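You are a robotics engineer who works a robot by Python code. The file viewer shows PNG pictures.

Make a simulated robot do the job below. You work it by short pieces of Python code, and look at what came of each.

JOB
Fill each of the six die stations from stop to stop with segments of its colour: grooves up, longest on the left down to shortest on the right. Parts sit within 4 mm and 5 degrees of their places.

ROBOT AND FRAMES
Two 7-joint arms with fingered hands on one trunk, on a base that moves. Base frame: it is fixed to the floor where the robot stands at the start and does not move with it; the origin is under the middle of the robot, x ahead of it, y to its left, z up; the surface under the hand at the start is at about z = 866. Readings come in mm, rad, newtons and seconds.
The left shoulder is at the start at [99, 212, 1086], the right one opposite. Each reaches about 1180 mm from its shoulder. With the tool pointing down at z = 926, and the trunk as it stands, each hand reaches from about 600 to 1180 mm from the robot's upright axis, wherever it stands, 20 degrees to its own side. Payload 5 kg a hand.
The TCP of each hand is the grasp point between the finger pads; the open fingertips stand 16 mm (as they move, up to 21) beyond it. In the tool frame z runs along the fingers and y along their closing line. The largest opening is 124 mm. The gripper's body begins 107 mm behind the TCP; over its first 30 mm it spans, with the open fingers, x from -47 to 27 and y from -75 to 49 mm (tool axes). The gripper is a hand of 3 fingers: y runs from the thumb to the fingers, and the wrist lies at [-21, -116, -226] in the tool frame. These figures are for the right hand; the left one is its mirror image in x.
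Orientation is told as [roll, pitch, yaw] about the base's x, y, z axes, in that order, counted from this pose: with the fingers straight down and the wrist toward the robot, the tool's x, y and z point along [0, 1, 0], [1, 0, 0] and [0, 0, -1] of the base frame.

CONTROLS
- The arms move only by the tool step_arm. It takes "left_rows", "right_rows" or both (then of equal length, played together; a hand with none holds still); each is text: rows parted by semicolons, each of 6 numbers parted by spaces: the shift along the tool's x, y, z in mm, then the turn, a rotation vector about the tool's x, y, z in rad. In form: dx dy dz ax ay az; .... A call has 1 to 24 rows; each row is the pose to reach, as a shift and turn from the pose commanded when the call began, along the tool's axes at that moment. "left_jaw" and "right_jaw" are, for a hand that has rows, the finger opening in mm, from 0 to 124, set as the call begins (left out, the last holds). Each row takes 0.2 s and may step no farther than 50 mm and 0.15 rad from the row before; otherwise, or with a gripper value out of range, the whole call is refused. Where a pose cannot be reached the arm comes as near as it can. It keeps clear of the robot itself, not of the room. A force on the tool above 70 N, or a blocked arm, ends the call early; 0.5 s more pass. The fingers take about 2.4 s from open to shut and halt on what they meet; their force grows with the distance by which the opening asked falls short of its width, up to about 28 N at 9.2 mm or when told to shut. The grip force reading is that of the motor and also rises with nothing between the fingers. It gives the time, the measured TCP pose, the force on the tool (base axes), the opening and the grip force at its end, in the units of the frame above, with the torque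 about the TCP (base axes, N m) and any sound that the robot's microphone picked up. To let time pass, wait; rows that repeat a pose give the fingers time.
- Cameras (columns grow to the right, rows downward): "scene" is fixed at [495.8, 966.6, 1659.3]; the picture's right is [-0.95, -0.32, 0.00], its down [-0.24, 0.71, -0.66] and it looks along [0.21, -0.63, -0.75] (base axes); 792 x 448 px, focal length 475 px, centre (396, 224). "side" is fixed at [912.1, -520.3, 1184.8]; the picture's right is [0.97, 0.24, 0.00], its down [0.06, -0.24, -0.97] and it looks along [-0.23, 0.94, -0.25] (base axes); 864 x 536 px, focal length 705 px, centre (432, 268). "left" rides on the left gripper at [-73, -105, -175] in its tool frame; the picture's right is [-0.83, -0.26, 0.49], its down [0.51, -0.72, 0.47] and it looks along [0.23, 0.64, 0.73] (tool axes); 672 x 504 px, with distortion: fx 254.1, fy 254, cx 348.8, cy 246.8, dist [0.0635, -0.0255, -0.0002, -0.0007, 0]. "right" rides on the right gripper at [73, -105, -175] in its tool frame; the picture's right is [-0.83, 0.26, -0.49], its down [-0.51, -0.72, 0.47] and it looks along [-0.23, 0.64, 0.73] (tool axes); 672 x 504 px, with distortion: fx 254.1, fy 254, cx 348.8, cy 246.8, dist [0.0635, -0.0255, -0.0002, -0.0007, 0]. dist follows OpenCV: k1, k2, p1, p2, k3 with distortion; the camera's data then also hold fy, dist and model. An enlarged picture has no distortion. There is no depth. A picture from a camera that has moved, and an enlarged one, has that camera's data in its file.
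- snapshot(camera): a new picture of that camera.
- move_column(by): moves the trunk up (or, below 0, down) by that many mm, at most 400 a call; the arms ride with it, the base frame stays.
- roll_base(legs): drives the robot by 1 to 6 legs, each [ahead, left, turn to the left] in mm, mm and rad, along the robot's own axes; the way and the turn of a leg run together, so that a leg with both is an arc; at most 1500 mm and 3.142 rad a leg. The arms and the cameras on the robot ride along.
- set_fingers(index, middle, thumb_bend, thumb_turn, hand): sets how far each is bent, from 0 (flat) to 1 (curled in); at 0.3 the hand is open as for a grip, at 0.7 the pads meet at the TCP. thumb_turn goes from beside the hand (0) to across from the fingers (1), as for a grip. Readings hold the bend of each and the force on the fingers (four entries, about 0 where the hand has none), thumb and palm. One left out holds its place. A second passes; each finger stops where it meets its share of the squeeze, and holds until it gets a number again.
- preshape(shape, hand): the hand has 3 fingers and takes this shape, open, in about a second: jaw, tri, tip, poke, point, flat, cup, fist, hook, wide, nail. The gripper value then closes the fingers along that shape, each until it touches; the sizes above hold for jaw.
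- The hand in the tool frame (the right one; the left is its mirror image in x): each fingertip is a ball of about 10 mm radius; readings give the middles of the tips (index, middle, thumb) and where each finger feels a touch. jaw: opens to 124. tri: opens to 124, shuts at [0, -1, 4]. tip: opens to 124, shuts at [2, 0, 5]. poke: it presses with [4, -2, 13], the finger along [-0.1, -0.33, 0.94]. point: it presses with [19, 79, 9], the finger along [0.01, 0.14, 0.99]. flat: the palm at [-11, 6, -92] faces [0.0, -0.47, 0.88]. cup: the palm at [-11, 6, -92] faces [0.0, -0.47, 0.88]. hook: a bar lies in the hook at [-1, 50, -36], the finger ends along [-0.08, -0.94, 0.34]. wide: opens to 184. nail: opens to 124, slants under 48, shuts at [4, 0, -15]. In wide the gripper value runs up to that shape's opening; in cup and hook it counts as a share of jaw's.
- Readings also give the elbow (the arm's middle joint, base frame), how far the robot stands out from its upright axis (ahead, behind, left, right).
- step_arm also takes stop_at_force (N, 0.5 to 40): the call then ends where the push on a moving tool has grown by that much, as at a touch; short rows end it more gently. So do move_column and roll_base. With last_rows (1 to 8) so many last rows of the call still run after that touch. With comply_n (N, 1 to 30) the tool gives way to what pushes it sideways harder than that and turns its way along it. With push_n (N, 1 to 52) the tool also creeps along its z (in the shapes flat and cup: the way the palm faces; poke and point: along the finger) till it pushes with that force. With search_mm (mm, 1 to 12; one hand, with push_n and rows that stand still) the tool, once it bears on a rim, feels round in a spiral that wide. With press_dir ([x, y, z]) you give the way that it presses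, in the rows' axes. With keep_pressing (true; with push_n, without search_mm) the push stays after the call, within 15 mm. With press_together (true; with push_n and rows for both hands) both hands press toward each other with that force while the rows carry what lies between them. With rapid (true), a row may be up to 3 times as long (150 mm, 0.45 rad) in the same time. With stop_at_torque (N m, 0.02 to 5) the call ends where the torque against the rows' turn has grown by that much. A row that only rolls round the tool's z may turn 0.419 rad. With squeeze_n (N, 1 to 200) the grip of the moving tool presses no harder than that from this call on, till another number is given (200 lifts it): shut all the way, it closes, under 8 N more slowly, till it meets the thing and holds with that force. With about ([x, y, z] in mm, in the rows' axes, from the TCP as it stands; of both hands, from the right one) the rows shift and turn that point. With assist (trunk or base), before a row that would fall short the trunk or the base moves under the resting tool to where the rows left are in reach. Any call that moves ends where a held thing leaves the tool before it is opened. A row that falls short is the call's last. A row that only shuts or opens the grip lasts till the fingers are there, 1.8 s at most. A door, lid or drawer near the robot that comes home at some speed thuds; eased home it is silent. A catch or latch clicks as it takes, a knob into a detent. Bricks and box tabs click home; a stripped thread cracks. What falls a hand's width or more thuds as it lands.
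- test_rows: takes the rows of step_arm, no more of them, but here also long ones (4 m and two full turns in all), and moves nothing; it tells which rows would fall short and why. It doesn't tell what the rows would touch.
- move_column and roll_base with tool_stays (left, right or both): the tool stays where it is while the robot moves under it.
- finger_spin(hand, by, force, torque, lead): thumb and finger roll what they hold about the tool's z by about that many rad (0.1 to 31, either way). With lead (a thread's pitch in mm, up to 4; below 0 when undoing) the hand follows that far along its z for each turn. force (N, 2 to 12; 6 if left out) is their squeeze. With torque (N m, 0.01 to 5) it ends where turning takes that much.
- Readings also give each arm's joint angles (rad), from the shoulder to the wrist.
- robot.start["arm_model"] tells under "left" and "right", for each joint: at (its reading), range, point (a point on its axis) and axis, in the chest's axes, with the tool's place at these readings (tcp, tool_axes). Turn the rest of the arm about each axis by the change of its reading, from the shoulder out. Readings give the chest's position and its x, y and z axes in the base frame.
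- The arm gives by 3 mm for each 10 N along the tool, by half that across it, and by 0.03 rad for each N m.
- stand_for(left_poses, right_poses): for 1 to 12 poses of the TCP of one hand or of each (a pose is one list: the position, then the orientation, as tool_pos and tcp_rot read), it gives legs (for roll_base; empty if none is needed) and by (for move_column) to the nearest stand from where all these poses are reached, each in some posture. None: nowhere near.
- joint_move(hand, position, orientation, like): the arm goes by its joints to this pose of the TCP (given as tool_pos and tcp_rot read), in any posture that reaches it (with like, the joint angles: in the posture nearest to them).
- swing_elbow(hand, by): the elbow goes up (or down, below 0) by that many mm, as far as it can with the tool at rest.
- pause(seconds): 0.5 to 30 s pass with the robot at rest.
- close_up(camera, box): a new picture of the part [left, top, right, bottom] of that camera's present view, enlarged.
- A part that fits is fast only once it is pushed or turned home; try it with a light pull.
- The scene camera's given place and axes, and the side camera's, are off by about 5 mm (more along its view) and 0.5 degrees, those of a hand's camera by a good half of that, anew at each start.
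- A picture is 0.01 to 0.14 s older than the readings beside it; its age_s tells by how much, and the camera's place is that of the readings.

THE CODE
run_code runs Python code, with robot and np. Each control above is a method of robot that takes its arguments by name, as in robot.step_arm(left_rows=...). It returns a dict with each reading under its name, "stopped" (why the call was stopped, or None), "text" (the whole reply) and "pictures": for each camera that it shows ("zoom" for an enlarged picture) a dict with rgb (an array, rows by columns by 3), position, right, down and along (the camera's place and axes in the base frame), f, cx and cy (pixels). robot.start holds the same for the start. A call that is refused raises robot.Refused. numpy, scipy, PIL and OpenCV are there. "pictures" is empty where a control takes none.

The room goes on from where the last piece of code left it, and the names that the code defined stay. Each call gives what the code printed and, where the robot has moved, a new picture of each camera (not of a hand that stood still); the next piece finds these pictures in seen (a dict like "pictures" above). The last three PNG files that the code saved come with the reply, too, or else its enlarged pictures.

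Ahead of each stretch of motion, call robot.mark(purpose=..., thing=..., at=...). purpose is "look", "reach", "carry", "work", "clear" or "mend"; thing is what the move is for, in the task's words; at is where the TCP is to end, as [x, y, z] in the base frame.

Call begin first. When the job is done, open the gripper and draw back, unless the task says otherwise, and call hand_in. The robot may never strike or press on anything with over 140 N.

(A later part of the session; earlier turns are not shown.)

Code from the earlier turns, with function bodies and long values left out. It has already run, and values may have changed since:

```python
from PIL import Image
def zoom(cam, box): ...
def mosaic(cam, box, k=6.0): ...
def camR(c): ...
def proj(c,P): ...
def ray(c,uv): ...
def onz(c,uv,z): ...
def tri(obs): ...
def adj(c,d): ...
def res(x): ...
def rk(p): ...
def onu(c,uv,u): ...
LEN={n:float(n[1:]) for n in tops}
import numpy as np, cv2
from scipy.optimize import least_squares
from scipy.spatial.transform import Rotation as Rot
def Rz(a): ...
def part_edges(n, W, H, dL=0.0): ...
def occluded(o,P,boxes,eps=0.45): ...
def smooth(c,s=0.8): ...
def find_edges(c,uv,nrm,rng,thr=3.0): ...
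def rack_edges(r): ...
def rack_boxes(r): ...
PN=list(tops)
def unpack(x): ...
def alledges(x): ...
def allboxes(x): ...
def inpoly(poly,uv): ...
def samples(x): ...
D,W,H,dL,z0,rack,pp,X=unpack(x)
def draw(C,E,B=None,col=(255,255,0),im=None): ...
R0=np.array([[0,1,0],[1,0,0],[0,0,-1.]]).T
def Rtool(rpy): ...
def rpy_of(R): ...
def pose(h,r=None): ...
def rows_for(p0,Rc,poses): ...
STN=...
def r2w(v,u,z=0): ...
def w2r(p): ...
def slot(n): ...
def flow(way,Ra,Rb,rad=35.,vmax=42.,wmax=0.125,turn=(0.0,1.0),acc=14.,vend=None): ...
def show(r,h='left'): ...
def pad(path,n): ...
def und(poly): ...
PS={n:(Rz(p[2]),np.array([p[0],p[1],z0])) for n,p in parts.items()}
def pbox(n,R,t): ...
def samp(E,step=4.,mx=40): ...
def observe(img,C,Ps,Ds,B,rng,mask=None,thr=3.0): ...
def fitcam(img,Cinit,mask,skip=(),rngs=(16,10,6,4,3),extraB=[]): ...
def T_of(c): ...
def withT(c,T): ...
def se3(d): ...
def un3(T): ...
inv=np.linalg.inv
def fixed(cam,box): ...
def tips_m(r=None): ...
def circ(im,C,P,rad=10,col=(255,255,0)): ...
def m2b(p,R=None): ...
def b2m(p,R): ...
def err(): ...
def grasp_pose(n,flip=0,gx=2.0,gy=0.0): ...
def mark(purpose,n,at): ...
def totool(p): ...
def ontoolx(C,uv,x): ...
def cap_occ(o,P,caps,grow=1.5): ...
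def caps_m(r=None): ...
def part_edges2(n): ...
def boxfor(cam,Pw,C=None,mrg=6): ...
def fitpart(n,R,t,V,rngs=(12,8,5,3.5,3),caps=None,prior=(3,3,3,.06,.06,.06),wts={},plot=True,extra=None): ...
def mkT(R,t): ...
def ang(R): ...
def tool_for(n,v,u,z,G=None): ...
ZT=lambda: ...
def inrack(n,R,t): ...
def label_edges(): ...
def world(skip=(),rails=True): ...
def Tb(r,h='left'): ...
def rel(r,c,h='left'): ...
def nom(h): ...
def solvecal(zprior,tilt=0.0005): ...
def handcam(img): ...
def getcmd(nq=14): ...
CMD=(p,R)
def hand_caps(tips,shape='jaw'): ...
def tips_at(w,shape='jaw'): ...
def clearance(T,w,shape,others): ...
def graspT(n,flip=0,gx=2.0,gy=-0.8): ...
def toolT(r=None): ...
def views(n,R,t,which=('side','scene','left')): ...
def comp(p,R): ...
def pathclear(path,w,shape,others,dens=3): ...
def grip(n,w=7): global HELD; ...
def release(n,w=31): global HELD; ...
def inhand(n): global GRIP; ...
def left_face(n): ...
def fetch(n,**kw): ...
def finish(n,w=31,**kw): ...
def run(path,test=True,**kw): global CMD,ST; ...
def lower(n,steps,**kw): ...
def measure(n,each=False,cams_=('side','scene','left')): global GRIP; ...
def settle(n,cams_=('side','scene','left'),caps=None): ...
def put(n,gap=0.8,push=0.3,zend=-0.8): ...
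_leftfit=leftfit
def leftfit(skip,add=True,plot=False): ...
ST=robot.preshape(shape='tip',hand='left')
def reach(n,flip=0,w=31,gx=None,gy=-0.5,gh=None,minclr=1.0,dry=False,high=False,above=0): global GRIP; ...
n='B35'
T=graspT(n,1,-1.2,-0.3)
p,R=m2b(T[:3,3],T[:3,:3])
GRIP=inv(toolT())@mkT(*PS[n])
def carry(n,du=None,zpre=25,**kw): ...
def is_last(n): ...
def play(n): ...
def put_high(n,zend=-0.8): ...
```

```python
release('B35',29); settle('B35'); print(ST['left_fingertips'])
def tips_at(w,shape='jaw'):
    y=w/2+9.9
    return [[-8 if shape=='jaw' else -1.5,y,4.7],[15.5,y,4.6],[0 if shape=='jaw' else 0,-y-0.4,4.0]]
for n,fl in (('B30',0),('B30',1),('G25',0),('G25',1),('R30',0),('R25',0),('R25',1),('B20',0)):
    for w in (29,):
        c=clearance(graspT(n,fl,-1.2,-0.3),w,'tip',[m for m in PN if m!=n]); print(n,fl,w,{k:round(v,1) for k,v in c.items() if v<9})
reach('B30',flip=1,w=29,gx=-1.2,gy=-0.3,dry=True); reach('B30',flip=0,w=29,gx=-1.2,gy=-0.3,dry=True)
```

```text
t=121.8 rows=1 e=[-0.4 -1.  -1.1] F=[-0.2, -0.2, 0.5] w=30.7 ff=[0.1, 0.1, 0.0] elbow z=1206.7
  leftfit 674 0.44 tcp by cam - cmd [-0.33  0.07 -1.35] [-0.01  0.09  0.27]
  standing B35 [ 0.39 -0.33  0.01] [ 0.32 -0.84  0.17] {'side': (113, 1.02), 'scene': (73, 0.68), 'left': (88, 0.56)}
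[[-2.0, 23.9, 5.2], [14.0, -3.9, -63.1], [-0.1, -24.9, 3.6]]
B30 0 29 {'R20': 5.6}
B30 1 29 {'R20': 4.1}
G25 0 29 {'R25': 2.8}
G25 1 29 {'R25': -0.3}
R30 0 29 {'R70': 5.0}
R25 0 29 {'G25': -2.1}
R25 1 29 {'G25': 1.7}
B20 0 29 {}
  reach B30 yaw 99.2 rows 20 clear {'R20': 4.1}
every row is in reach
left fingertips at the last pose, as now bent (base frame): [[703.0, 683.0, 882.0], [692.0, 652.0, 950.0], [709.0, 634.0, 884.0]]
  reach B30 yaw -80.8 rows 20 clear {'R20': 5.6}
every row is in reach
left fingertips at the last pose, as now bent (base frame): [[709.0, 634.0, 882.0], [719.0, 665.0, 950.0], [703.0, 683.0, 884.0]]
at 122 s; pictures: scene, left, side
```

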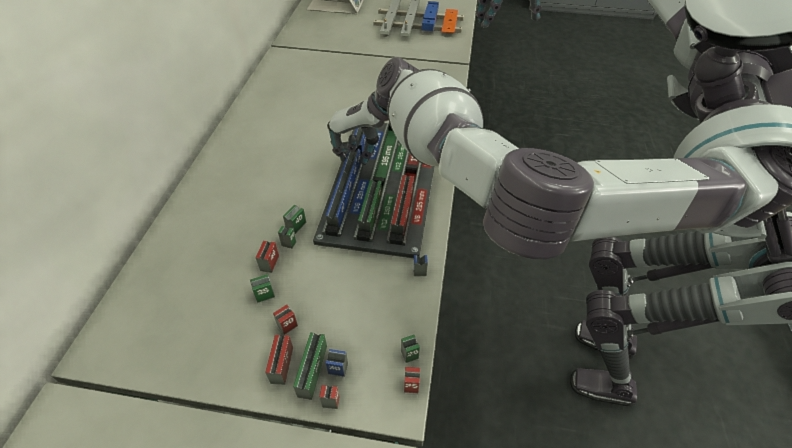

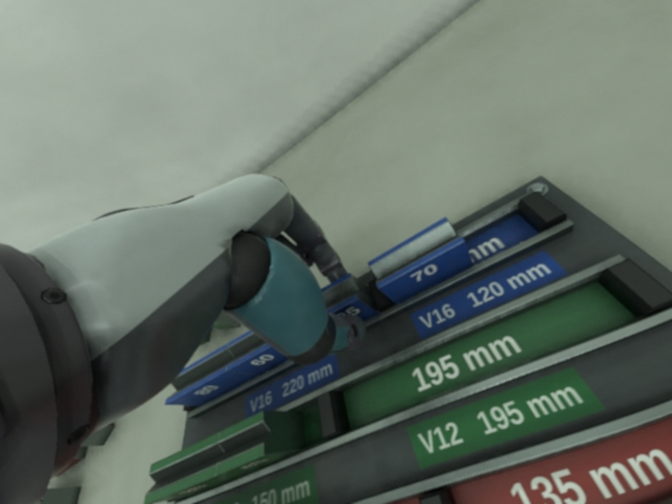

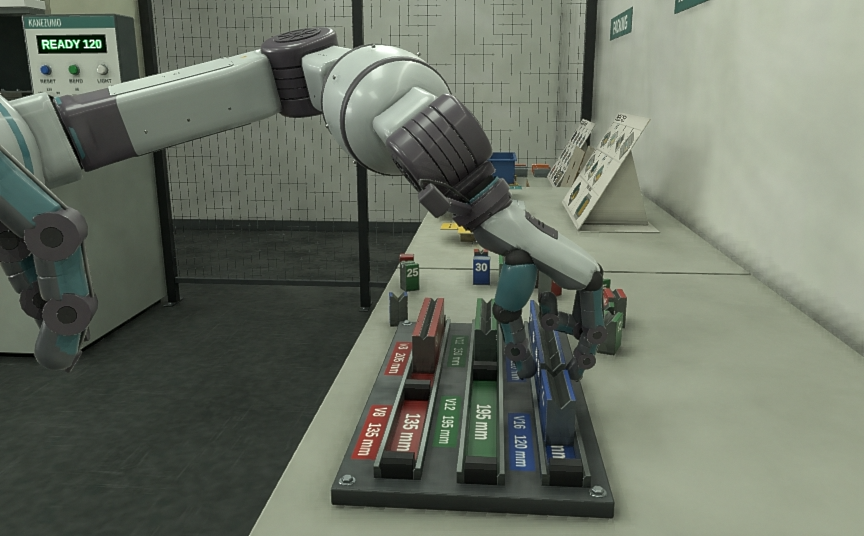

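```python
def fetch_tip(n,flip=0,w=29,gx=-1.2,gy=-0.3,**kw):
    global GRIP
    reach(n,flip=flip,w=w,gx=gx,gy=gy,**kw); grip(n); print('   tips',ST['left_fingertips'])
    GRIP=se3([0,-0.3-GRIP[1,3],0,0,0,0])@GRIP
    carry(n,du=-2.0,zpre=52); measure(n); print('   grip',GRIP[:3,3].round(1),ang(R0@GRIP[:3,:3]),ST['left_fingertips'])
fetch_tip('B30',flip=1)
```

```text
reach B30 yaw 99.2 rows 20 clear {'R20': 4.1}
t=126.2 rows=20 e=[0.4 0.2 0.3] F=[-1.2, 0.2, -0.2] w=31.8 ff=[0.0, 0.0, 0.0] elbow z=1163.9
t=127.6 rows=1 e=[0.5 0.1 0.2] F=[0.4, -0.4, 0.3] w=21.5 ff=[24.4, 0.0, 24.5] elbow z=1163.9
   touch [[-2.4, 12.9, 4.9], None, [0.1, -13.4, 2.2]]
   tips [[-2.2, 18.8, 5.2], [13.0, -5.5, -66.1], [1.3, -19.8, 3.3]]
Traceback (most recent call last):
  File "code42", line 7, in <module>
    fetch_tip('B30',flip=1)
    ~~~~~~~~~^^^^^^^^^^^^^^
  File "code42", line 6, in fetch_tip
    carry(n,du=-2.0,zpre=52); measure(n); print('   grip',GRIP[:3,3].round(1),ang(R0@GRIP[:3,:3]),ST['left_fingertips'])
    ~~~~~^^^^^^^^^^^^^^^^^^^
  File "code38", line 15, in carry
    mark('carry',n,p); run(path,**kw)
                       ~~~^^^^^^^^^^^
  File "code31", line 12, in run
    if 'every row is in reach' not in t['text']: raise RuntimeError(t['text'])
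                                                 ^^^^^^^^^^^^^^^^^^^^^^^^^^^^^
RuntimeError: left hand would fall short: row 22, 23, 24 (row 22: joint 2 at its end (1 is at the shoulder); short by 19.0 mm and 0.017 rad; another posture of the arm reaches the last pose; with assist the robot looks for a place from which the rows are in reach)
left fingertips at the last pose, as now bent (base frame): [[904.0, 58.0, 950.0], [878.0, 69.0, 1021.0], [865.0, 55.0, 952.0]]
at 128 s; pictures: scene, left, side
```

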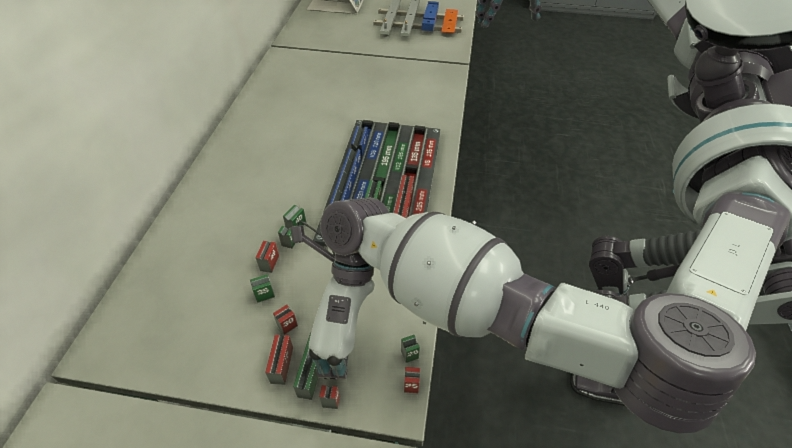

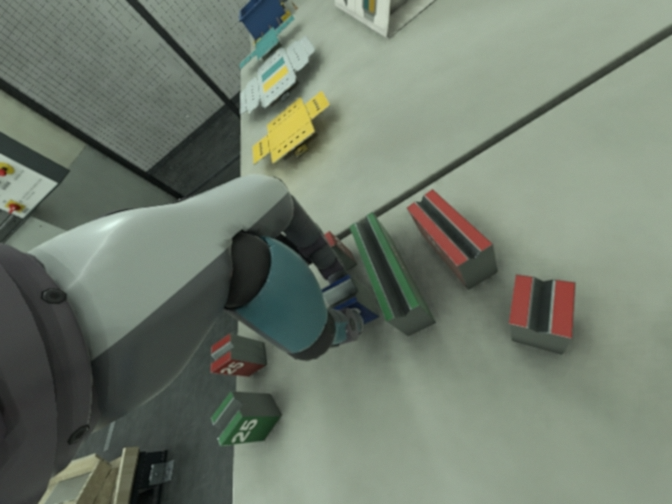

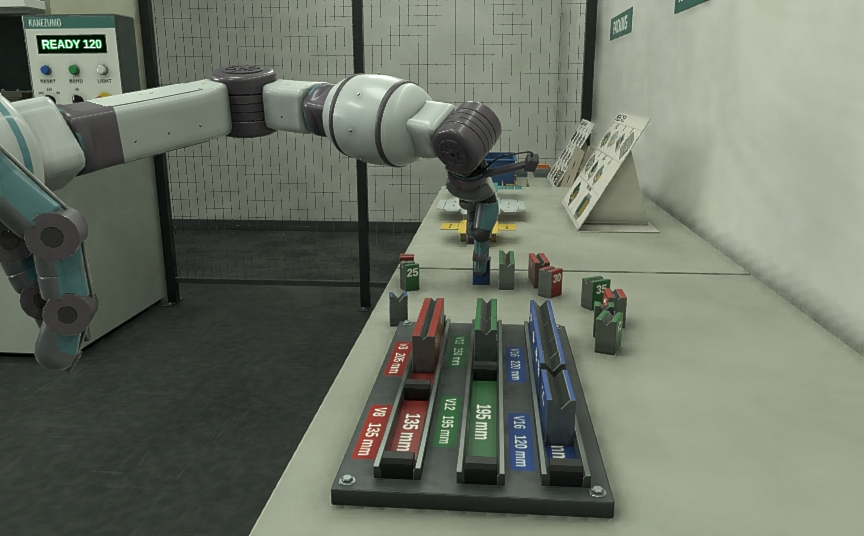

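```python
n='B30'; v,u=slot(n); p,R=tool_for(n,v,u-2,52); pe,Re_=tool_for(n,v,u,0); a=CMD[0]; top=pe[2]+76
def tt(path): 
    t=robot.test_rows(left_rows=rows_for(CMD[0],CMD[1],path))['text'].split('\n')[0]; return t[:230]
print(ST['left_joint angles'])
for nm,way,turn in [('early',[a,[a[0],a[1],top],[p[0],p[1],top],p],(52,-400)),('mid',[a,[a[0],a[1],top],[p[0],p[1],top],p],(52,-200)),
   ('via far',[a,[a[0],a[1],top],[940,420,top],[p[0],p[1],top],p],(52,-300)),('via near',[a,[a[0],a[1],top],[640,380,top],[p[0],p[1],top],p],(52,-300))]:
    rad=[(top-a[2]-46,40)]+[(150,150)]*(len(way)-4)+[(45,24)]
    path=flow(way,CMD[1],R,rad=rad,turn=turn,vmax=48,acc=12,wmax=0.145)
    k=np.unique(np.linspace(0,len(path)-1,min(len(path),23)).round().astype(int))
    print(nm,len(path),tt([path[i] for i in k]+[(pe,Re_)]))
for m in ('B30','B20','G20','R20','G100','R70'):
    q,Rq=tool_for(m,*slot(m),0); q2,_=tool_for(m,*slot(m),76)
    print(m,robot.stand_for(left_poses=[[float(x) for x in np.r_[q,rpy_of(Rq)]],[float(x) for x in np.r_[q2,rpy_of(Rq)]]])['text'].replace('\n',' | ')[:200])
```

```text
[-0.424, 1.92, 0.962, 1.621, 1.166, -1.756, 2.049]
early 25 left hand would fall short: row 21, 22, 23, 24 (row 21: joint 2 at its end (1 is at the shoulder); short by 12.0 mm and 0.0 rad; another posture of the arm reaches the last pose; with assist the robot looks for a place from which 
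mid 21 left hand would fall short: row 19, 20, 21, 22 (row 19: joint 2 at its end (1 is at the shoulder); short by 11.0 mm and 0.0 rad; another posture of the arm reaches the last pose; with assist the robot looks for a place from which 
via far 23 left hand would fall short: row 21, 22, 23, 24 (row 21: joint 2 at its end (1 is at the shoulder); short by 19.0 mm and 0.0 rad; another posture of the arm reaches the last pose; with assist the robot looks for a place from which 
via near 23 left hand would fall short: row 21, 22, 23, 24 (row 21: joint 2 at its end (1 is at the shoulder); short by 11.0 mm and 0.0 rad; another posture of the arm reaches the last pose; with assist the robot looks for a place from which 
B30 legs: [] | by: 0.0
B20 legs: [] | by: 0.0
G20 legs: [] | by: 0.0
R20 legs: [] | by: 0.0
G100 legs: [] | by: 0.0
R70 legs: [] | by: 0.0
at 128 s; pictures: scene, side
```

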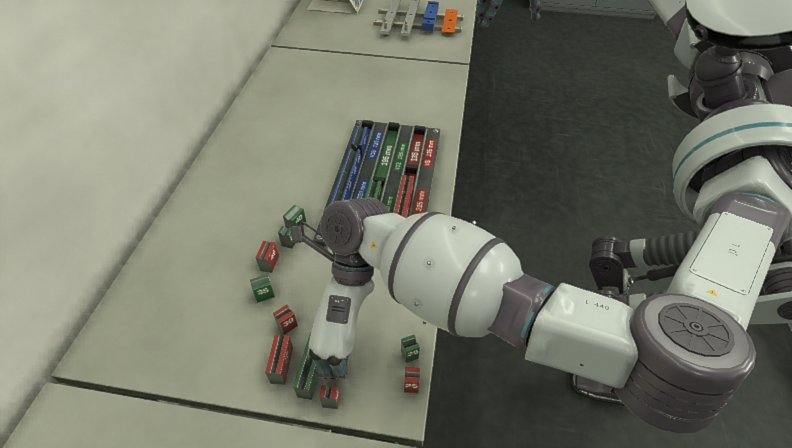

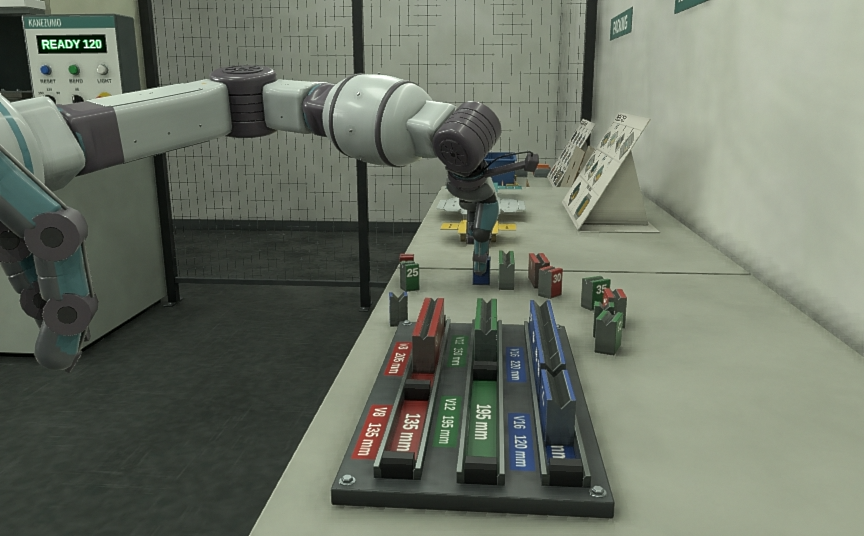

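```python
AM=robot.start['arm_model']['left']; q_at=np.array(AM['at']); AX=np.array(AM['axis']); PT=np.array(AM['point']); RG=np.array(AM['range'])
CHp=np.array([82.5,0,1098.4]); CHR=np.array(robot.start['chest axes']).T
def fk(q,yaw=0,sh=(0,0)):
    T=np.eye(4)
    for i in range(7):
        Ri=Rot.from_rotvec(AX[i]/np.linalg.norm(AX[i])*(q[i]-q_at[i])).as_matrix(); T=T@mkT(Ri,PT[i]-Ri@PT[i])
        if i==2: el=T@np.r_[PT[3],1]
    Bm=mkT(Rz(yaw),[sh[0],sh[1],0])@mkT(CHR,CHp)
    return Bm@T@mkT(np.array(AM['tool_axes']).T,AM['tcp']),(Bm@el)[:3]
print(fk(ST['left_joint angles'])[0][:3,3],ST['left_tool_pos'])
def ik(p,R,q0,yaw=0,sh=(0,0),w2=0.0):
    def f(q):
        T,_=fk(q,yaw,sh); return np.r_[T[:3,3]-p,300*Rot.from_matrix(T[:3,:3]@R.T).as_rotvec(),0.3*(q-q0),w2*(q[1]-1.6)]
    s_=least_squares(f,np.clip(q0,RG[:,0]+.01,RG[:,1]-.01),bounds=(RG[:,0],RG[:,1])); return s_.x,np.linalg.norm(s_.fun[:6])
q0=np.array([-0.5,2.4,1.2,1.7,1.27,-1.2,1.3])
for yaw in (0,-0.15,-0.25):
    print('base yaw',yaw)
    for m in ('B20','G20','R20'):
        q,Rq=tool_for(m,*slot(m),76); x_,e=ik(q,Rq,q0,yaw); x2,e2=ik(q,Rq,q0,yaw,w2=3)
        print('  ',m,x_.round(2),round(e,1),'| low q2',x2.round(2),round(e2,1))
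    for m,fl in (('R70',0),('G100',0),('R20',0),('R25',1),('G25',0),('G35',0),('R30',0),('R45',0)):
        T=graspT(m,fl); x_,e=ik(T[:3,3],T[:3,:3],np.array([-0.4,2.0,1.0,1.5,1.4,-1.3,0.8]),yaw); print('  ',m,x_.round(2),round(e,1),fk(x_,yaw)[1].round(0))
```

```text
[703.789 657.73  888.036] [704.4, 658.2, 886.9]
base yaw 0
   B20 [-0.77  2.57  1.57  1.65  1.1  -1.38  1.27] 30.5 | low q2 [-0.77  2.57  1.57  1.65  1.1  -1.38  1.27] 30.5
   G20 [-0.75  2.57  1.57  1.79  1.11 -1.48  1.38] 14.5 | low q2 [-0.75  2.57  1.57  1.79  1.11 -1.48  1.38] 14.5
   R20 [-0.72  2.57  1.57  1.94  1.14 -1.58  1.51] 2.0 | low q2 [-0.72  2.57  1.57  1.94  1.14 -1.58  1.51] 2.0
   R70 [-0.48  1.84  1.02  1.4   1.45 -0.89  0.42] 0.0 [ 246.  665. 1139.]
   G100 [-0.41  1.7   1.02  1.55  1.45 -0.92  0.31] 0.0 [ 189.  682. 1117.]
   R20 [-0.36  1.58  1.04  1.6   1.39 -0.99  0.31] 0.0 [ 137.  690. 1090.]
   R25 [-0.36  1.66  1.    1.93  1.1  -1.96  2.16] 0.0 [ 170.  686. 1110.]
   G25 [-0.26  1.47  1.    1.73  2.01 -1.25 -0.87] 0.0 [  97.  691. 1060.]
   G35 [-0.91  2.2   1.57  0.82  2.12 -1.25 -1.06] 0.0 [ 410.  577. 1096.]
   R30 [-0.75  1.94  1.34  1.19  2.05 -1.01 -0.69] 0.0 [ 302.  645. 1118.]
   R45 [-0.61  2.18  1.1   1.32  1.45 -0.85  0.6 ] 0.0 [ 387.  587. 1166.]
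base yaw -0.15
   B20 [-0.5   2.48  1.19  1.67  1.27 -1.27  1.36] 0.0 | low q2 [-0.75  2.44  1.55  1.67  1.11 -1.47  1.28] 0.0
   G20 [-0.45  2.44  1.2   1.86  1.26 -1.33  1.5 ] 0.0 | low q2 [-0.73  2.4   1.55  1.86  1.12 -1.55  1.41] 0.0
   R20 [-0.42  2.41  1.2   2.03  1.26 -1.4   1.62] 0.0 | low q2 [-0.71  2.37  1.55  2.03  1.14 -1.62  1.54] 0.0
   R70 [-0.37  1.6   1.03  1.45  1.36 -0.99  0.38] 0.0 [ 246.  660. 1094.]
   G100 [-0.34  1.46  1.09  1.59  1.36 -1.06  0.25] 0.0 [ 191.  670. 1060.]
   R20 [-0.35  1.34  1.17  1.63  1.31 -1.12  0.24] 0.0 [ 144.  671. 1033.]
   R25 [-0.79  1.42  1.49  1.98  1.02 -2.01  2.09] 0.0 [ 166.  673. 1079.]
   G25 [-0.18  1.22  1.11  1.75  1.86 -1.44 -0.84] 0.0 [114. 663. 983.]
   G35 [-0.83  1.97  1.44  0.93  2.17 -1.22 -1.06] 0.0 [ 409.  584. 1106.]
   R30 [-0.56  1.73  1.16  1.25  2.03 -1.03 -0.69] 0.0 [ 303.  641. 1113.]
   R45 [-0.52  1.95  1.03  1.4   1.4  -0.89  0.6 ] 0.0 [ 387.  593. 1154.]
base yaw -0.25
   B20 [-0.46  2.34  1.16  1.73  1.25 -1.3   1.38] 0.0 | low q2 [-0.74  2.29  1.55  1.73  1.1  -1.49  1.29] 0.0
   G20 [-0.42  2.3   1.17  1.92  1.24 -1.37  1.5 ] 0.0 | low q2 [-0.72  2.26  1.55  1.92  1.11 -1.57  1.42] 0.0
   R20 [-0.39  2.28  1.18  2.09  1.24 -1.45  1.63] 0.0 | low q2 [-0.7   2.24  1.55  2.09  1.14 -1.64  1.55] 0.0
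   R70 [-0.35  1.44  1.12  1.47  1.29 -1.08  0.32] 0.0 [ 249.  649. 1056.]
   G100 [-0.36  1.31  1.2   1.6   1.31 -1.14  0.2 ] 0.0 [ 197.  654. 1025.]
   R20 [-0.39  1.2   1.29  1.63  1.28 -1.18  0.18] 0.0 [ 152.  654. 1005.]
   R25 [-0.81  1.27  1.52  1.99  1.   -2.01  2.05] 0.0 [ 163.  660. 1071.]
   G25 [-0.2   1.09  1.24  1.75  1.81 -1.55 -0.84] 0.0 [128. 640. 949.]
   G35 [-0.73  1.83  1.32  0.97  2.2  -1.21 -1.07] 0.0 [ 409.  583. 1110.]
   R30 [-0.37  1.58  1.04  1.28  1.95 -1.09 -0.68] 0.0 [ 304.  635. 1090.]
   R45 [-0.44  1.79  1.    1.44  1.35 -0.94  0.58] 0.0 [ 386.  595. 1134.]
at 128 s; pictures: none, as the robot has not moved
```

```python
n='B30'; a=CMD[0]; mid=np.array([800,440,top]); Rm=Rtool([0,0,0.40])
mark('carry',n,p)
run(flow([a,[a[0],a[1],top],mid],CMD[1],Rm,rad=[(top-a[2]-46,40)],turn=(52,-1),vmax=36,acc=9))
CLa=leftfit((n,))
ST=robot.roll_base(legs=[[0,0,-0.17]])
print(ST['stopped'],ST['robot x, y, heading'],ST['left_tool_pos'],ST['left_tcp_rot'],ST['left_grip_width'],ST['left_ft_force'])
pc,Rcm,e,k=getcmd(24); print(pc,np.degrees(rpy_of(Rcm)),e,k); CMD=(pc,Rcm)
CLb=_leftfit((n,),False)
```

```text
t=131.2 rows=16 e=[ 0.6  0.  -0.5] F=[0.5, -0.8, -3.4] w=21.4 ff=[24.3, 0.0, 24.3] elbow z=1196.2
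  leftfit 981 0.42 tcp by cam - cmd [-0.32 -0.51 -0.77] [0.12 0.33 0.01]
None [-0.8, 2.0, -0.165] [862.2, 300.3, 979.1] [-0.001, 0.003, 0.231] 21.5 [-0.1, 0.0, -2.6]
[862.206 299.977 978.653] [-0.118  0.121 13.231] 0.3157218991958407 72
  leftfit 1082 0.46 tcp by cam - cmd [ 0.2   0.23 -1.7 ] [-0.23  0.36  0.08]
at 133 s; pictures: scene, right, left, side, 796_zoom.png, 797_zoom.png, 798_zoom.png
```

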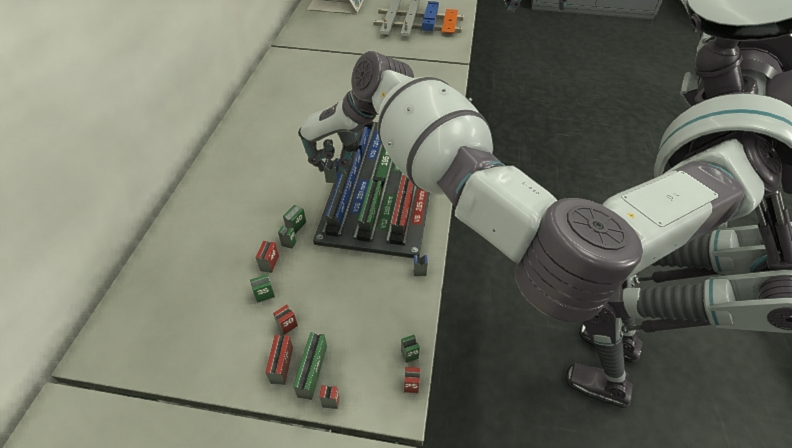

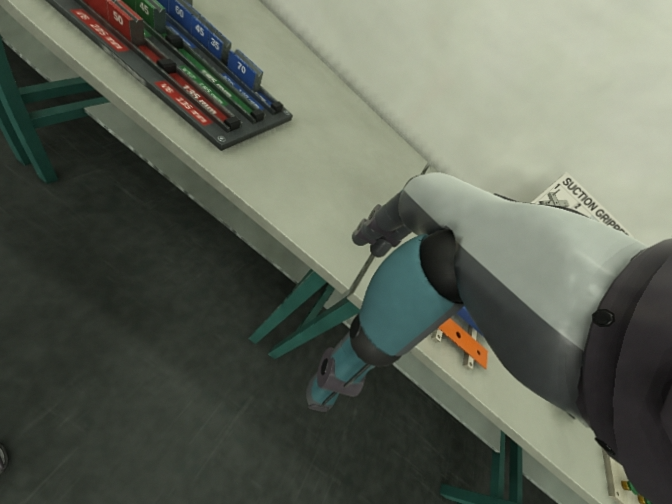

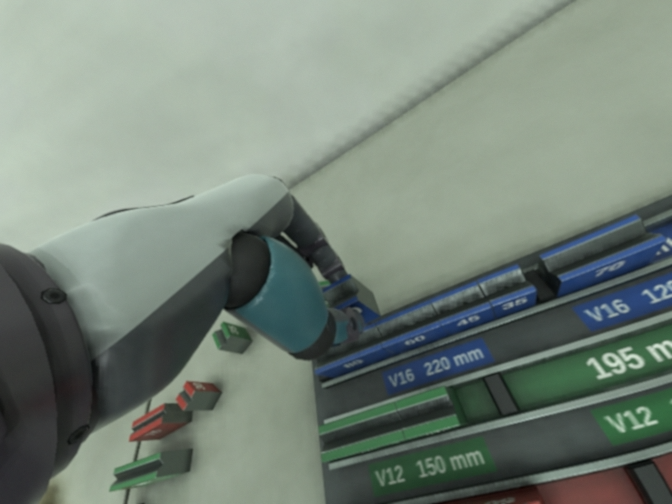

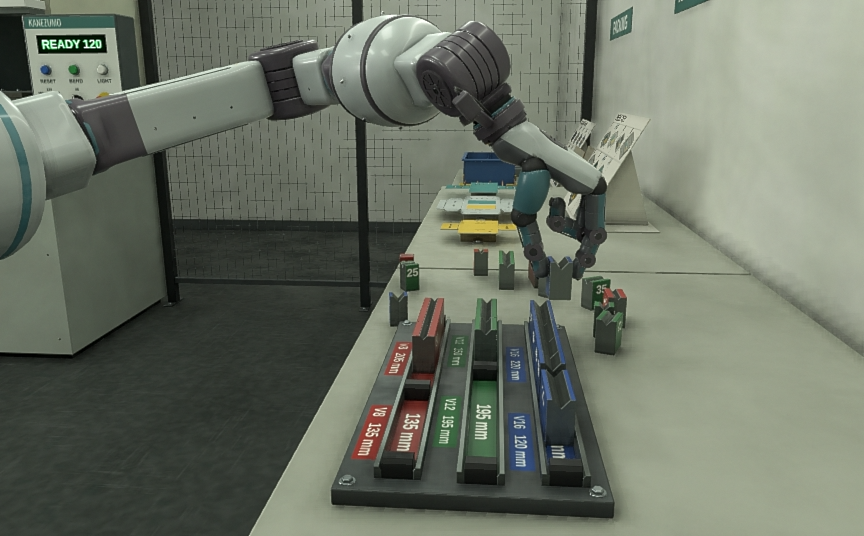

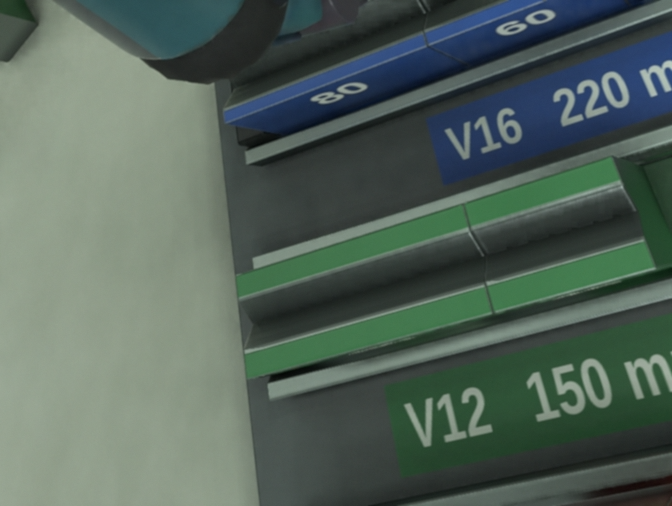

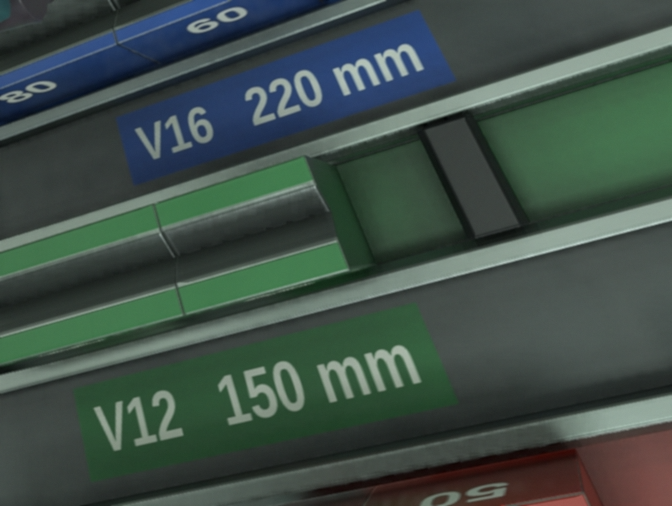

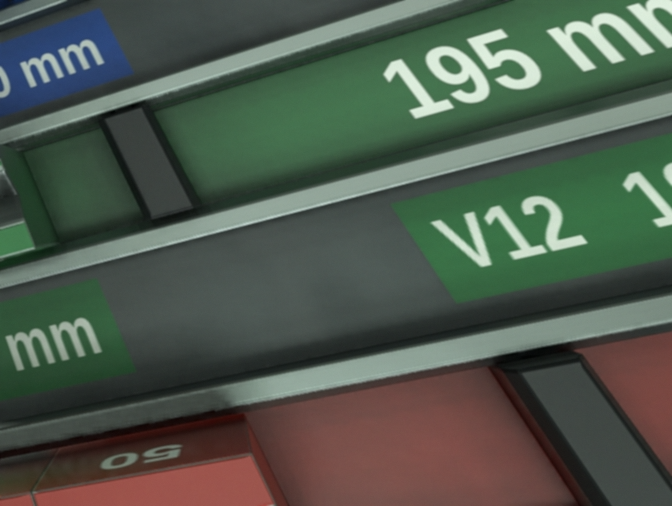

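```python
n='B30'; measure(n)
v,u=slot(n); p,R=tool_for(n,v,u-3,25); a=CMD[0]
mark('carry',n,p)
run(flow([a,[p[0],p[1],a[2]],p],CMD[1],R,rad=[(45,22)],turn=(1,-45),vmax=36,acc=9))
measure(n)
finish(n,29)
def fetch_tip(n,flip=0,w=29,gx=-1.2,gy=-0.3,**kw):
    global GRIP,CMD
    reach(n,flip=flip,w=w,gx=gx,gy=gy,**kw); grip(n); print('   tips',ST['left_fingertips'])
    GRIP=se3([0,-0.3-GRIP[1,3],0,0,0,0])@GRIP
    carry(n,du=-2.0,zpre=52); measure(n); print('   grip',GRIP[:3,3].round(1),ang(R0@GRIP[:3,:3]),ST['left_fingertips'])
pc,Rcm,e,k=getcmd(40); print((pc-CMD[0]).round(2),ang(Rcm@CMD[1].T),e,k); CMD=(pc,Rcm)
fetch_tip('B20')
```

```text
leftfit 1083 0.47 tcp by cam - cmd [ 0.18  0.21 -1.68] [-0.22  0.35  0.08]
  measured B30 [ 15.   240.13  75.99] [-0.03  0.73  3.18] {'side': (115, 0.57), 'scene': (91, 0.41), 'left': (93, 0.24)}
t=135.5 rows=12 e=[-0.2  0.8 -0.2] F=[0.4, -0.2, -2.0] w=21.5 ff=[23.8, 0.0, 23.7] elbow z=1231.4
  leftfit 371 0.31 tcp by cam - cmd [-0.5   1.   -1.64] [-0.12  0.29  0.09]
  measured B30 [-0.15 -1.9  24.13] [-0.15  0.36 -0.35] {'side': (92, 0.62), 'scene': (86, 0.45), 'left': (88, 0.36)}
t=137.7 rows=9 e=[ 0.8 -0.1  0. ] F=[-0.5, 0.1, -2.4] w=21.5 ff=[23.9, 0.0, 23.9] elbow z=1220.6
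  leftfit 261 0.89 tcp by cam - cmd [-1.49 -0.28  6.2 ] [-0.93 -1.79  0.22]
  (fit set aside)
  measured B30 [ 0.6  -0.57 -0.01] [-0.22 -0.56 -0.58] {'side': (104, 0.61), 'scene': (67, 1.01), 'left': (80, 0.37)}
t=139.1 rows=1 e=[ 0.9 -0.1 -0.2] F=[1.0, 0.4, -0.1] w=31.4 ff=[0.0, 0.0, 0.1] elbow z=1220.6
  leftfit 269 0.9 tcp by cam - cmd [-1.36  0.36  5.29] [-0.88 -1.8   0.21]
  (fit set aside)
  standing B30 [ 0.72 -0.44 -0.47] [-0.17 -0.15  0.41] {'side': (124, 0.55), 'scene': (88, 0.87), 'left': (89, 0.37)}
[0.17 0.29 0.22] [ 0.   -0.02  0.01] 0.4183604403957848 90
  reach B20 yaw 19.4 rows 17 clear {}
t=142.9 rows=17 e=[-0.8 -0.4 -1. ] F=[0.5, 0.7, 0.3] w=26.2 ff=[0.0, 0.1, 0.0] elbow z=1025.4
t=144.1 rows=1 e=[-0.8 -0.1 -1.1] F=[-0.7, -1.1, 0.2] w=18.5 ff=[26.5, 0.0, 26.5] elbow z=1025.4
   touch [[-2.4, 13.4, 5.0], None, [-1.0, -12.9, 3.9]]
   tips [[-2.3, 18.9, 4.5], [11.6, -3.7, -63.6], [-0.2, -21.5, 3.0]]
t=148.5 rows=20 e=[-0.2 -1.2  0. ] F=[0.4, 0.0, -2.4] w=18.0 ff=[26.2, 0.1, 26.2] elbow z=1242.7
  leftfit 434 0.3 tcp by cam - cmd [-0.69  0.33 -0.86] [-0.09  0.43  0.01]
  measured B20 [-0.89 -1.76 53.54] [-0.23  0.97 -1.98] {'side': (90, 0.53), 'scene': (95, 0.29), 'left': (65, 0.24)}
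   grip [-1.  -1.2 35.5] [-0.23  0.97 -1.98] [[-2.3, 18.9, 4.5], [11.4, -3.4, -70.8], [-0.9, -21.2, 3.7]]
at 149 s; pictures: scene, left, side
```

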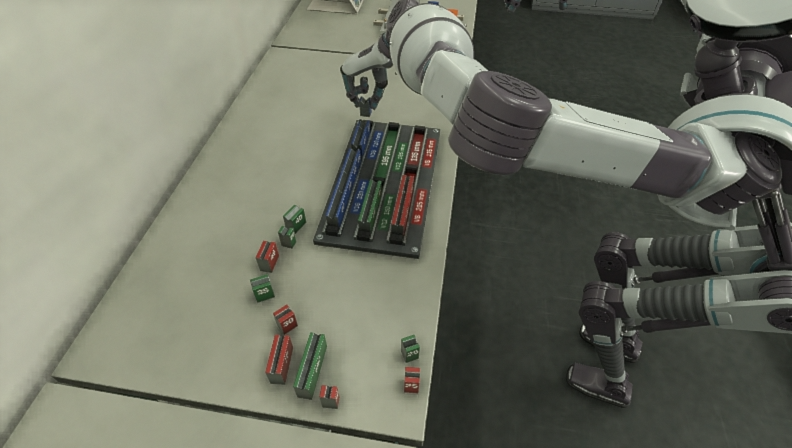

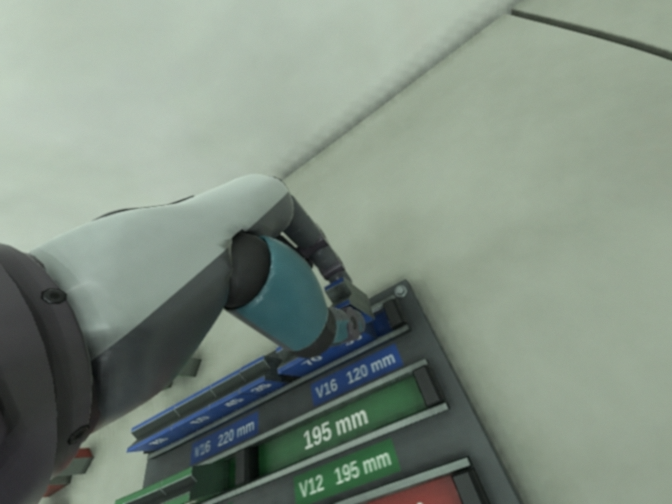

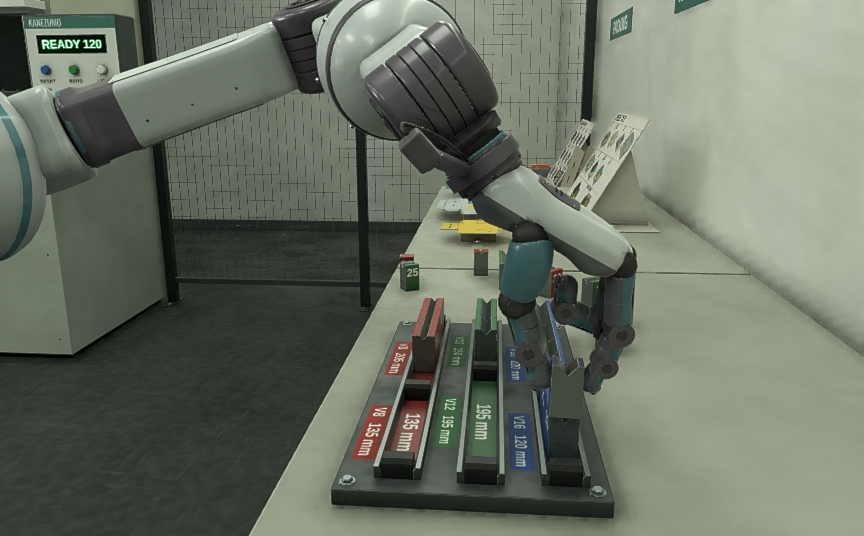

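```python
T=toolT()@GRIP; PS['B20']=(T[:3,:3],T[:3,3])
_l=leftfit
V=views('B30',*PS['B30']); V['left']=withT(V['left'],T_of(leftfit(('B20','B30'),add=False)))
a,b,i=fitpart('B30',*PS['B30'],V,rngs=(4,3),prior=(3,3,.1,.002,.002,.06)); print(inrack('B30',a,b),i); PS['B30']=(a,b)
put_high('B20'); release('B20',29); settle('B20')
fetch_tip('G25',flip=0)
```

```text
leftfit 430 0.3 tcp by cam - cmd [-0.7   0.34 -0.87] [-0.08  0.42  0.01]
(array([ 0.72,  0.22, -0.41]), array([ 0.18, -0.11,  0.53])) {'side': (106, 0.33), 'scene': (110, 0.73), 'left': (30, 0.27)}
t=151.8 rows=14 e=[-0.4 -0.4  0.9] F=[0.2, 0.8, -1.5] w=18.0 ff=[26.4, 0.1, 26.4] elbow z=1222.9
  leftfit 210 0.62 tcp by cam - cmd [-1.03 -2.14  7.25] [ 0.02 -2.    0.06]
  (fit set aside)
  measured B20 [ 0.94 -0.87 -1.63] [-0.33  0.11 -0.76] {'side': (66, 0.64), 'scene': (57, 0.95), 'left': (54, 0.47)}
t=153.3 rows=1 e=[ 0.3  0.2 -1.1] F=[0.2, -0.3, 0.9] w=28.2 ff=[0.0, 0.1, 0.0] elbow z=1222.9
  leftfit 212 0.9 tcp by cam - cmd [-1.13 -1.55  5.44] [-0.36 -1.96  0.17]
  (fit set aside)
  standing B20 [ 0.83 -1.06 -0.01] [-0.05 -0.04 -0.02] {'side': (96, 0.67), 'scene': (75, 0.97), 'left': (76, 0.69)}
  reach G25 yaw -50.9 rows 21 clear {'B30': 5.3, 'R25': 2.8}
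t=158.0 rows=21 e=[-2.  -1.3 -1.3] F=[0.3, 0.5, -0.2] w=28.1 ff=[0.0, 0.0, 0.0] elbow z=977.5
t=159.4 rows=1 e=[-2.1 -1.3 -1.7] F=[0.6, 0.5, 0.0] w=16.3 ff=[30.7, 0.0, 30.6] elbow z=977.5
   touch [[-7.9, 13.1, 4.7], None, [4.6, -9.5, 2.3]]
   tips [[-13.0, 17.4, 5.4], [12.7, -3.7, -66.6], [9.7, -14.9, 0.5]]
t=163.5 rows=18 e=[ 0.4  0.1 -0.3] F=[-0.3, 0.0, -2.2] w=12.4 ff=[19.8, 0.0, 19.5] elbow z=1189.9
  leftfit 1253 0.57 tcp by cam - cmd [-0.5  -0.28 -0.48] [-0.23  0.2  -0.09]
  measured G25 [ 0.77 -0.15 53.99] [5.25 1.11 1.35] {'side': (49, 1.28), 'scene': (25, 0.91), 'left': (46, 0.58)}
   grip [ 0.6  0.5 35. ] [5.25 1.11 1.35] [[-3.0, 14.3, 5.4], [13.4, -3.0, -71.8], [20.5, -19.1, 1.5]]
at 164 s; pictures: scene, left, side
```

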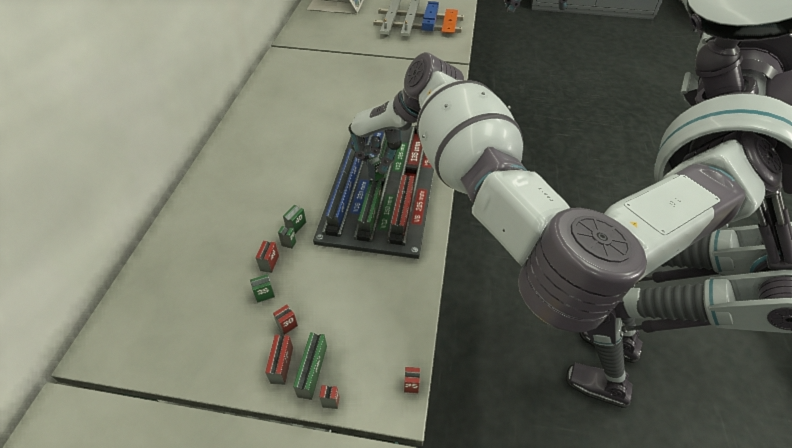

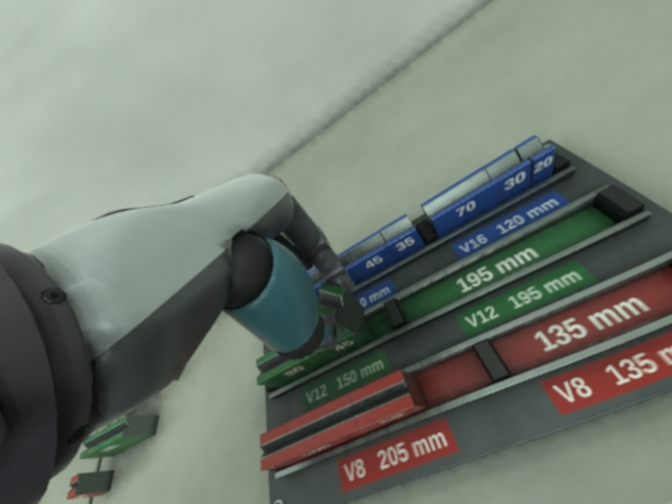

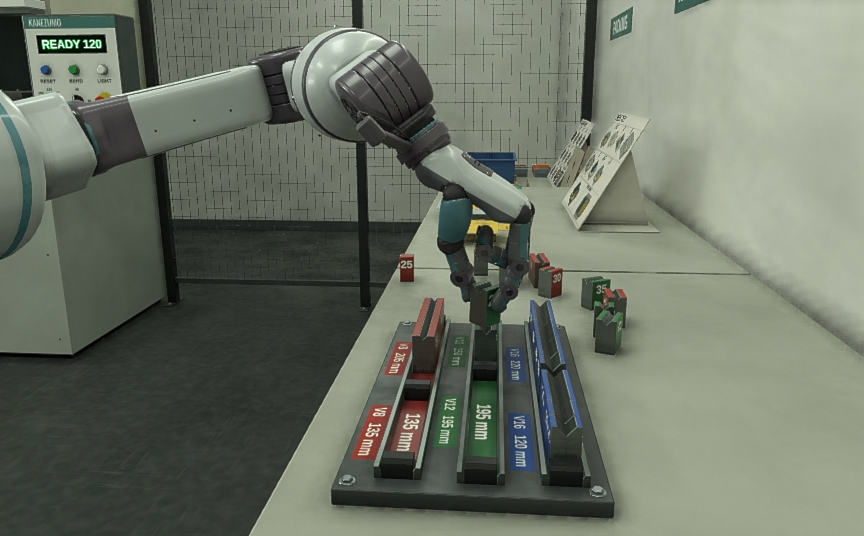

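```python
show(ST); print(ST['left_touch'],ST['left_bend'])
Pw=toolT()[:3,3][None]+np.array([[0,0,20],[0,0,-40]])
za=fixed('side',boxfor('side',Pw,mrg=15)); zb=fixed('scene',boxfor('scene',Pw,mrg=20)); zc=handcam(dict(zoom('left',[280,240,400,360])))
print([z['rgb'].shape for z in (za,zb,zc)])
Image.fromarray(za['rgb']).save('a.png'); Image.fromarray(zb['rgb']).save('b.png'); Image.fromarray(zc['rgb']).save('c.png')
```

```text
t=163.5 stop=None pos=[787.2, 231.2, 954.5] rot=[-0.17  0.11  8.94] F=[-0.3, 0.0, -2.2] T=[-0.03, 0.03, 0.01] w=12.4 gf=17.3 ff=[19.8, 0.0, 0.1, 0.0, 19.5, 0.0]
   tips [[-3.0, 14.3, 5.4], [13.4, -3.0, -71.8], [20.5, -19.1, 1.5]] elbow [396.5, 583.3, 1189.9] q [-0.368, 1.976, 1.103, 2.032, 1.19, -1.281, 1.236] chest [80.8, -14.6, 1096.6] 
[[0.8, 9.0, 4.5], None, [14.9, -13.3, 1.2]] [0.67, 1.0, 0.67, 1.0]
[(536, 864, 3), (448, 792, 3), (506, 672, 3)]
at 164 s; pictures: a.png, b.png, c.png
```

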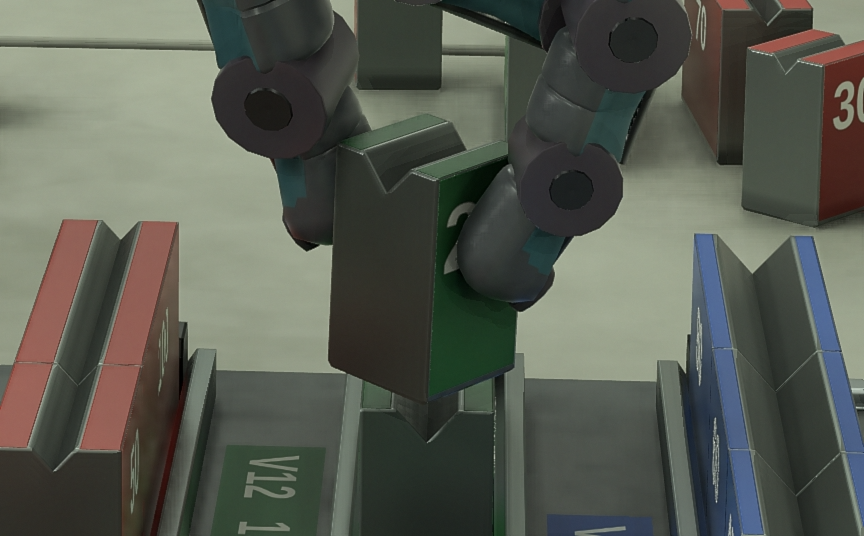

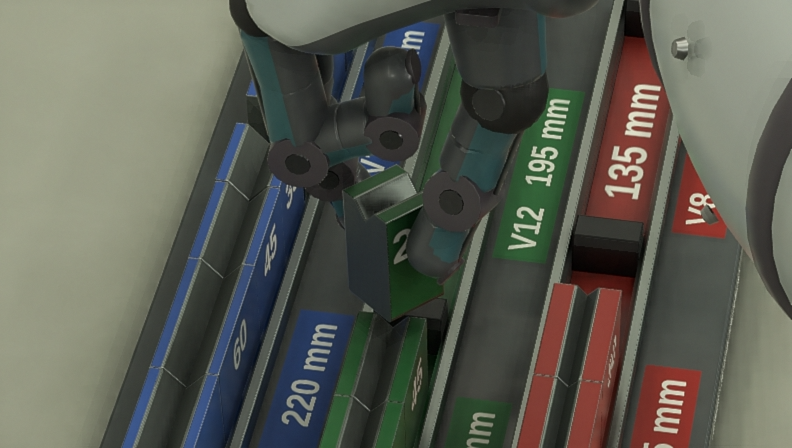

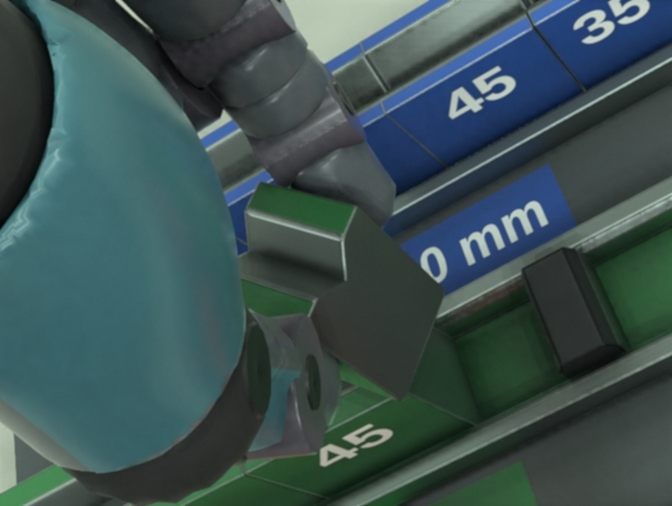

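```python
n='G25'
GRIP=mkT(R0.T@Rz(np.radians(-33)),[8,-2,36]); measure(n); measure(n)
T=toolT()@GRIP
mark('mend',n,CMD[0])
run([CMD]*4,test=False,squeeze_n=12)
print(ST['left_fingertips'],ST['left_touch'],ST['left_grasp_force'])
```

```text
leftfit 1263 0.57 tcp by cam - cmd [-0.49 -0.27 -0.5 ] [-0.24  0.21 -0.09]
  measured G25 [-1.72 10.56 55.42] [  2.23   4.73 -40.92] {'side': (111, 0.32), 'scene': (91, 0.38), 'left': (81, 0.47)}
  leftfit 1267 0.57 tcp by cam - cmd [-0.48 -0.26 -0.51] [-0.24  0.21 -0.09]
  measured G25 [-1.72 10.57 55.41] [  2.21   4.74 -40.89] {'side': (110, 0.29), 'scene': (91, 0.34), 'left': (80, 0.43)}
t=164.5 rows=4 e=[ 0.4  0.3 -0.3] F=[-0.1, -0.2, -2.4] w=12.6 ff=[15.2, 0.0, 15.1] elbow z=1187.7
[[-4.7, 15.2, 4.7], [13.4, -3.0, -71.8], [14.8, -20.1, 1.5]] [[0.6, 9.5, 4.6], None, [11.0, -13.7, 1.8]] 12.2
at 165 s; pictures: scene, side
```

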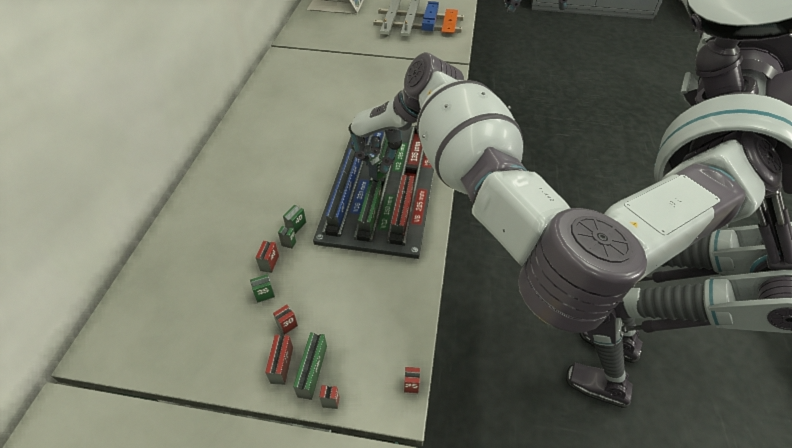

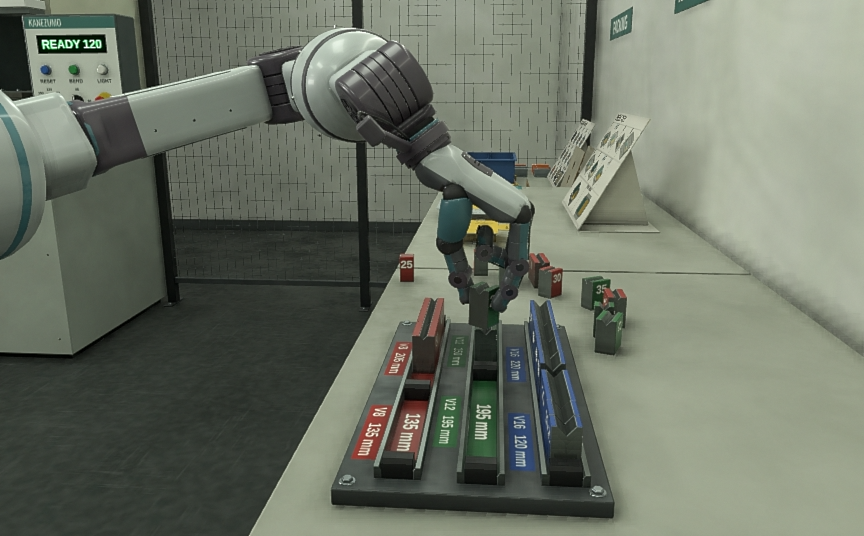

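```python
run([CMD]*6,test=False,squeeze_n=8)
print(ST['left_fingertips'],ST['left_touch'],ST['left_grasp_force'])
def guess_from_tips(n):
    ti,_,tt_=np.array(ST['left_fingertips']); d=ti-tt_; yaw=np.arctan2(d[0],d[1]); c=(ti+tt_)/2
    return yaw,c
print(guess_from_tips(n))
```

```text
t=165.8 rows=6 e=[ 0.4  0.3 -0.3] F=[0.0, 0.3, -2.7] w=14.6 ff=[10.1, 0.0, 10.0] elbow z=1187.7
[[-4.4, 16.7, 6.6], [13.4, -3.0, -71.8], [9.3, -21.4, 2.9]] [[-2.5, 11.6, 5.9], None, [7.4, -13.9, 2.4]] 8.1
(np.float64(-0.34518376427610986), array([ 2.45, -2.35,  4.75]))
at 166 s; pictures: scene, side
```

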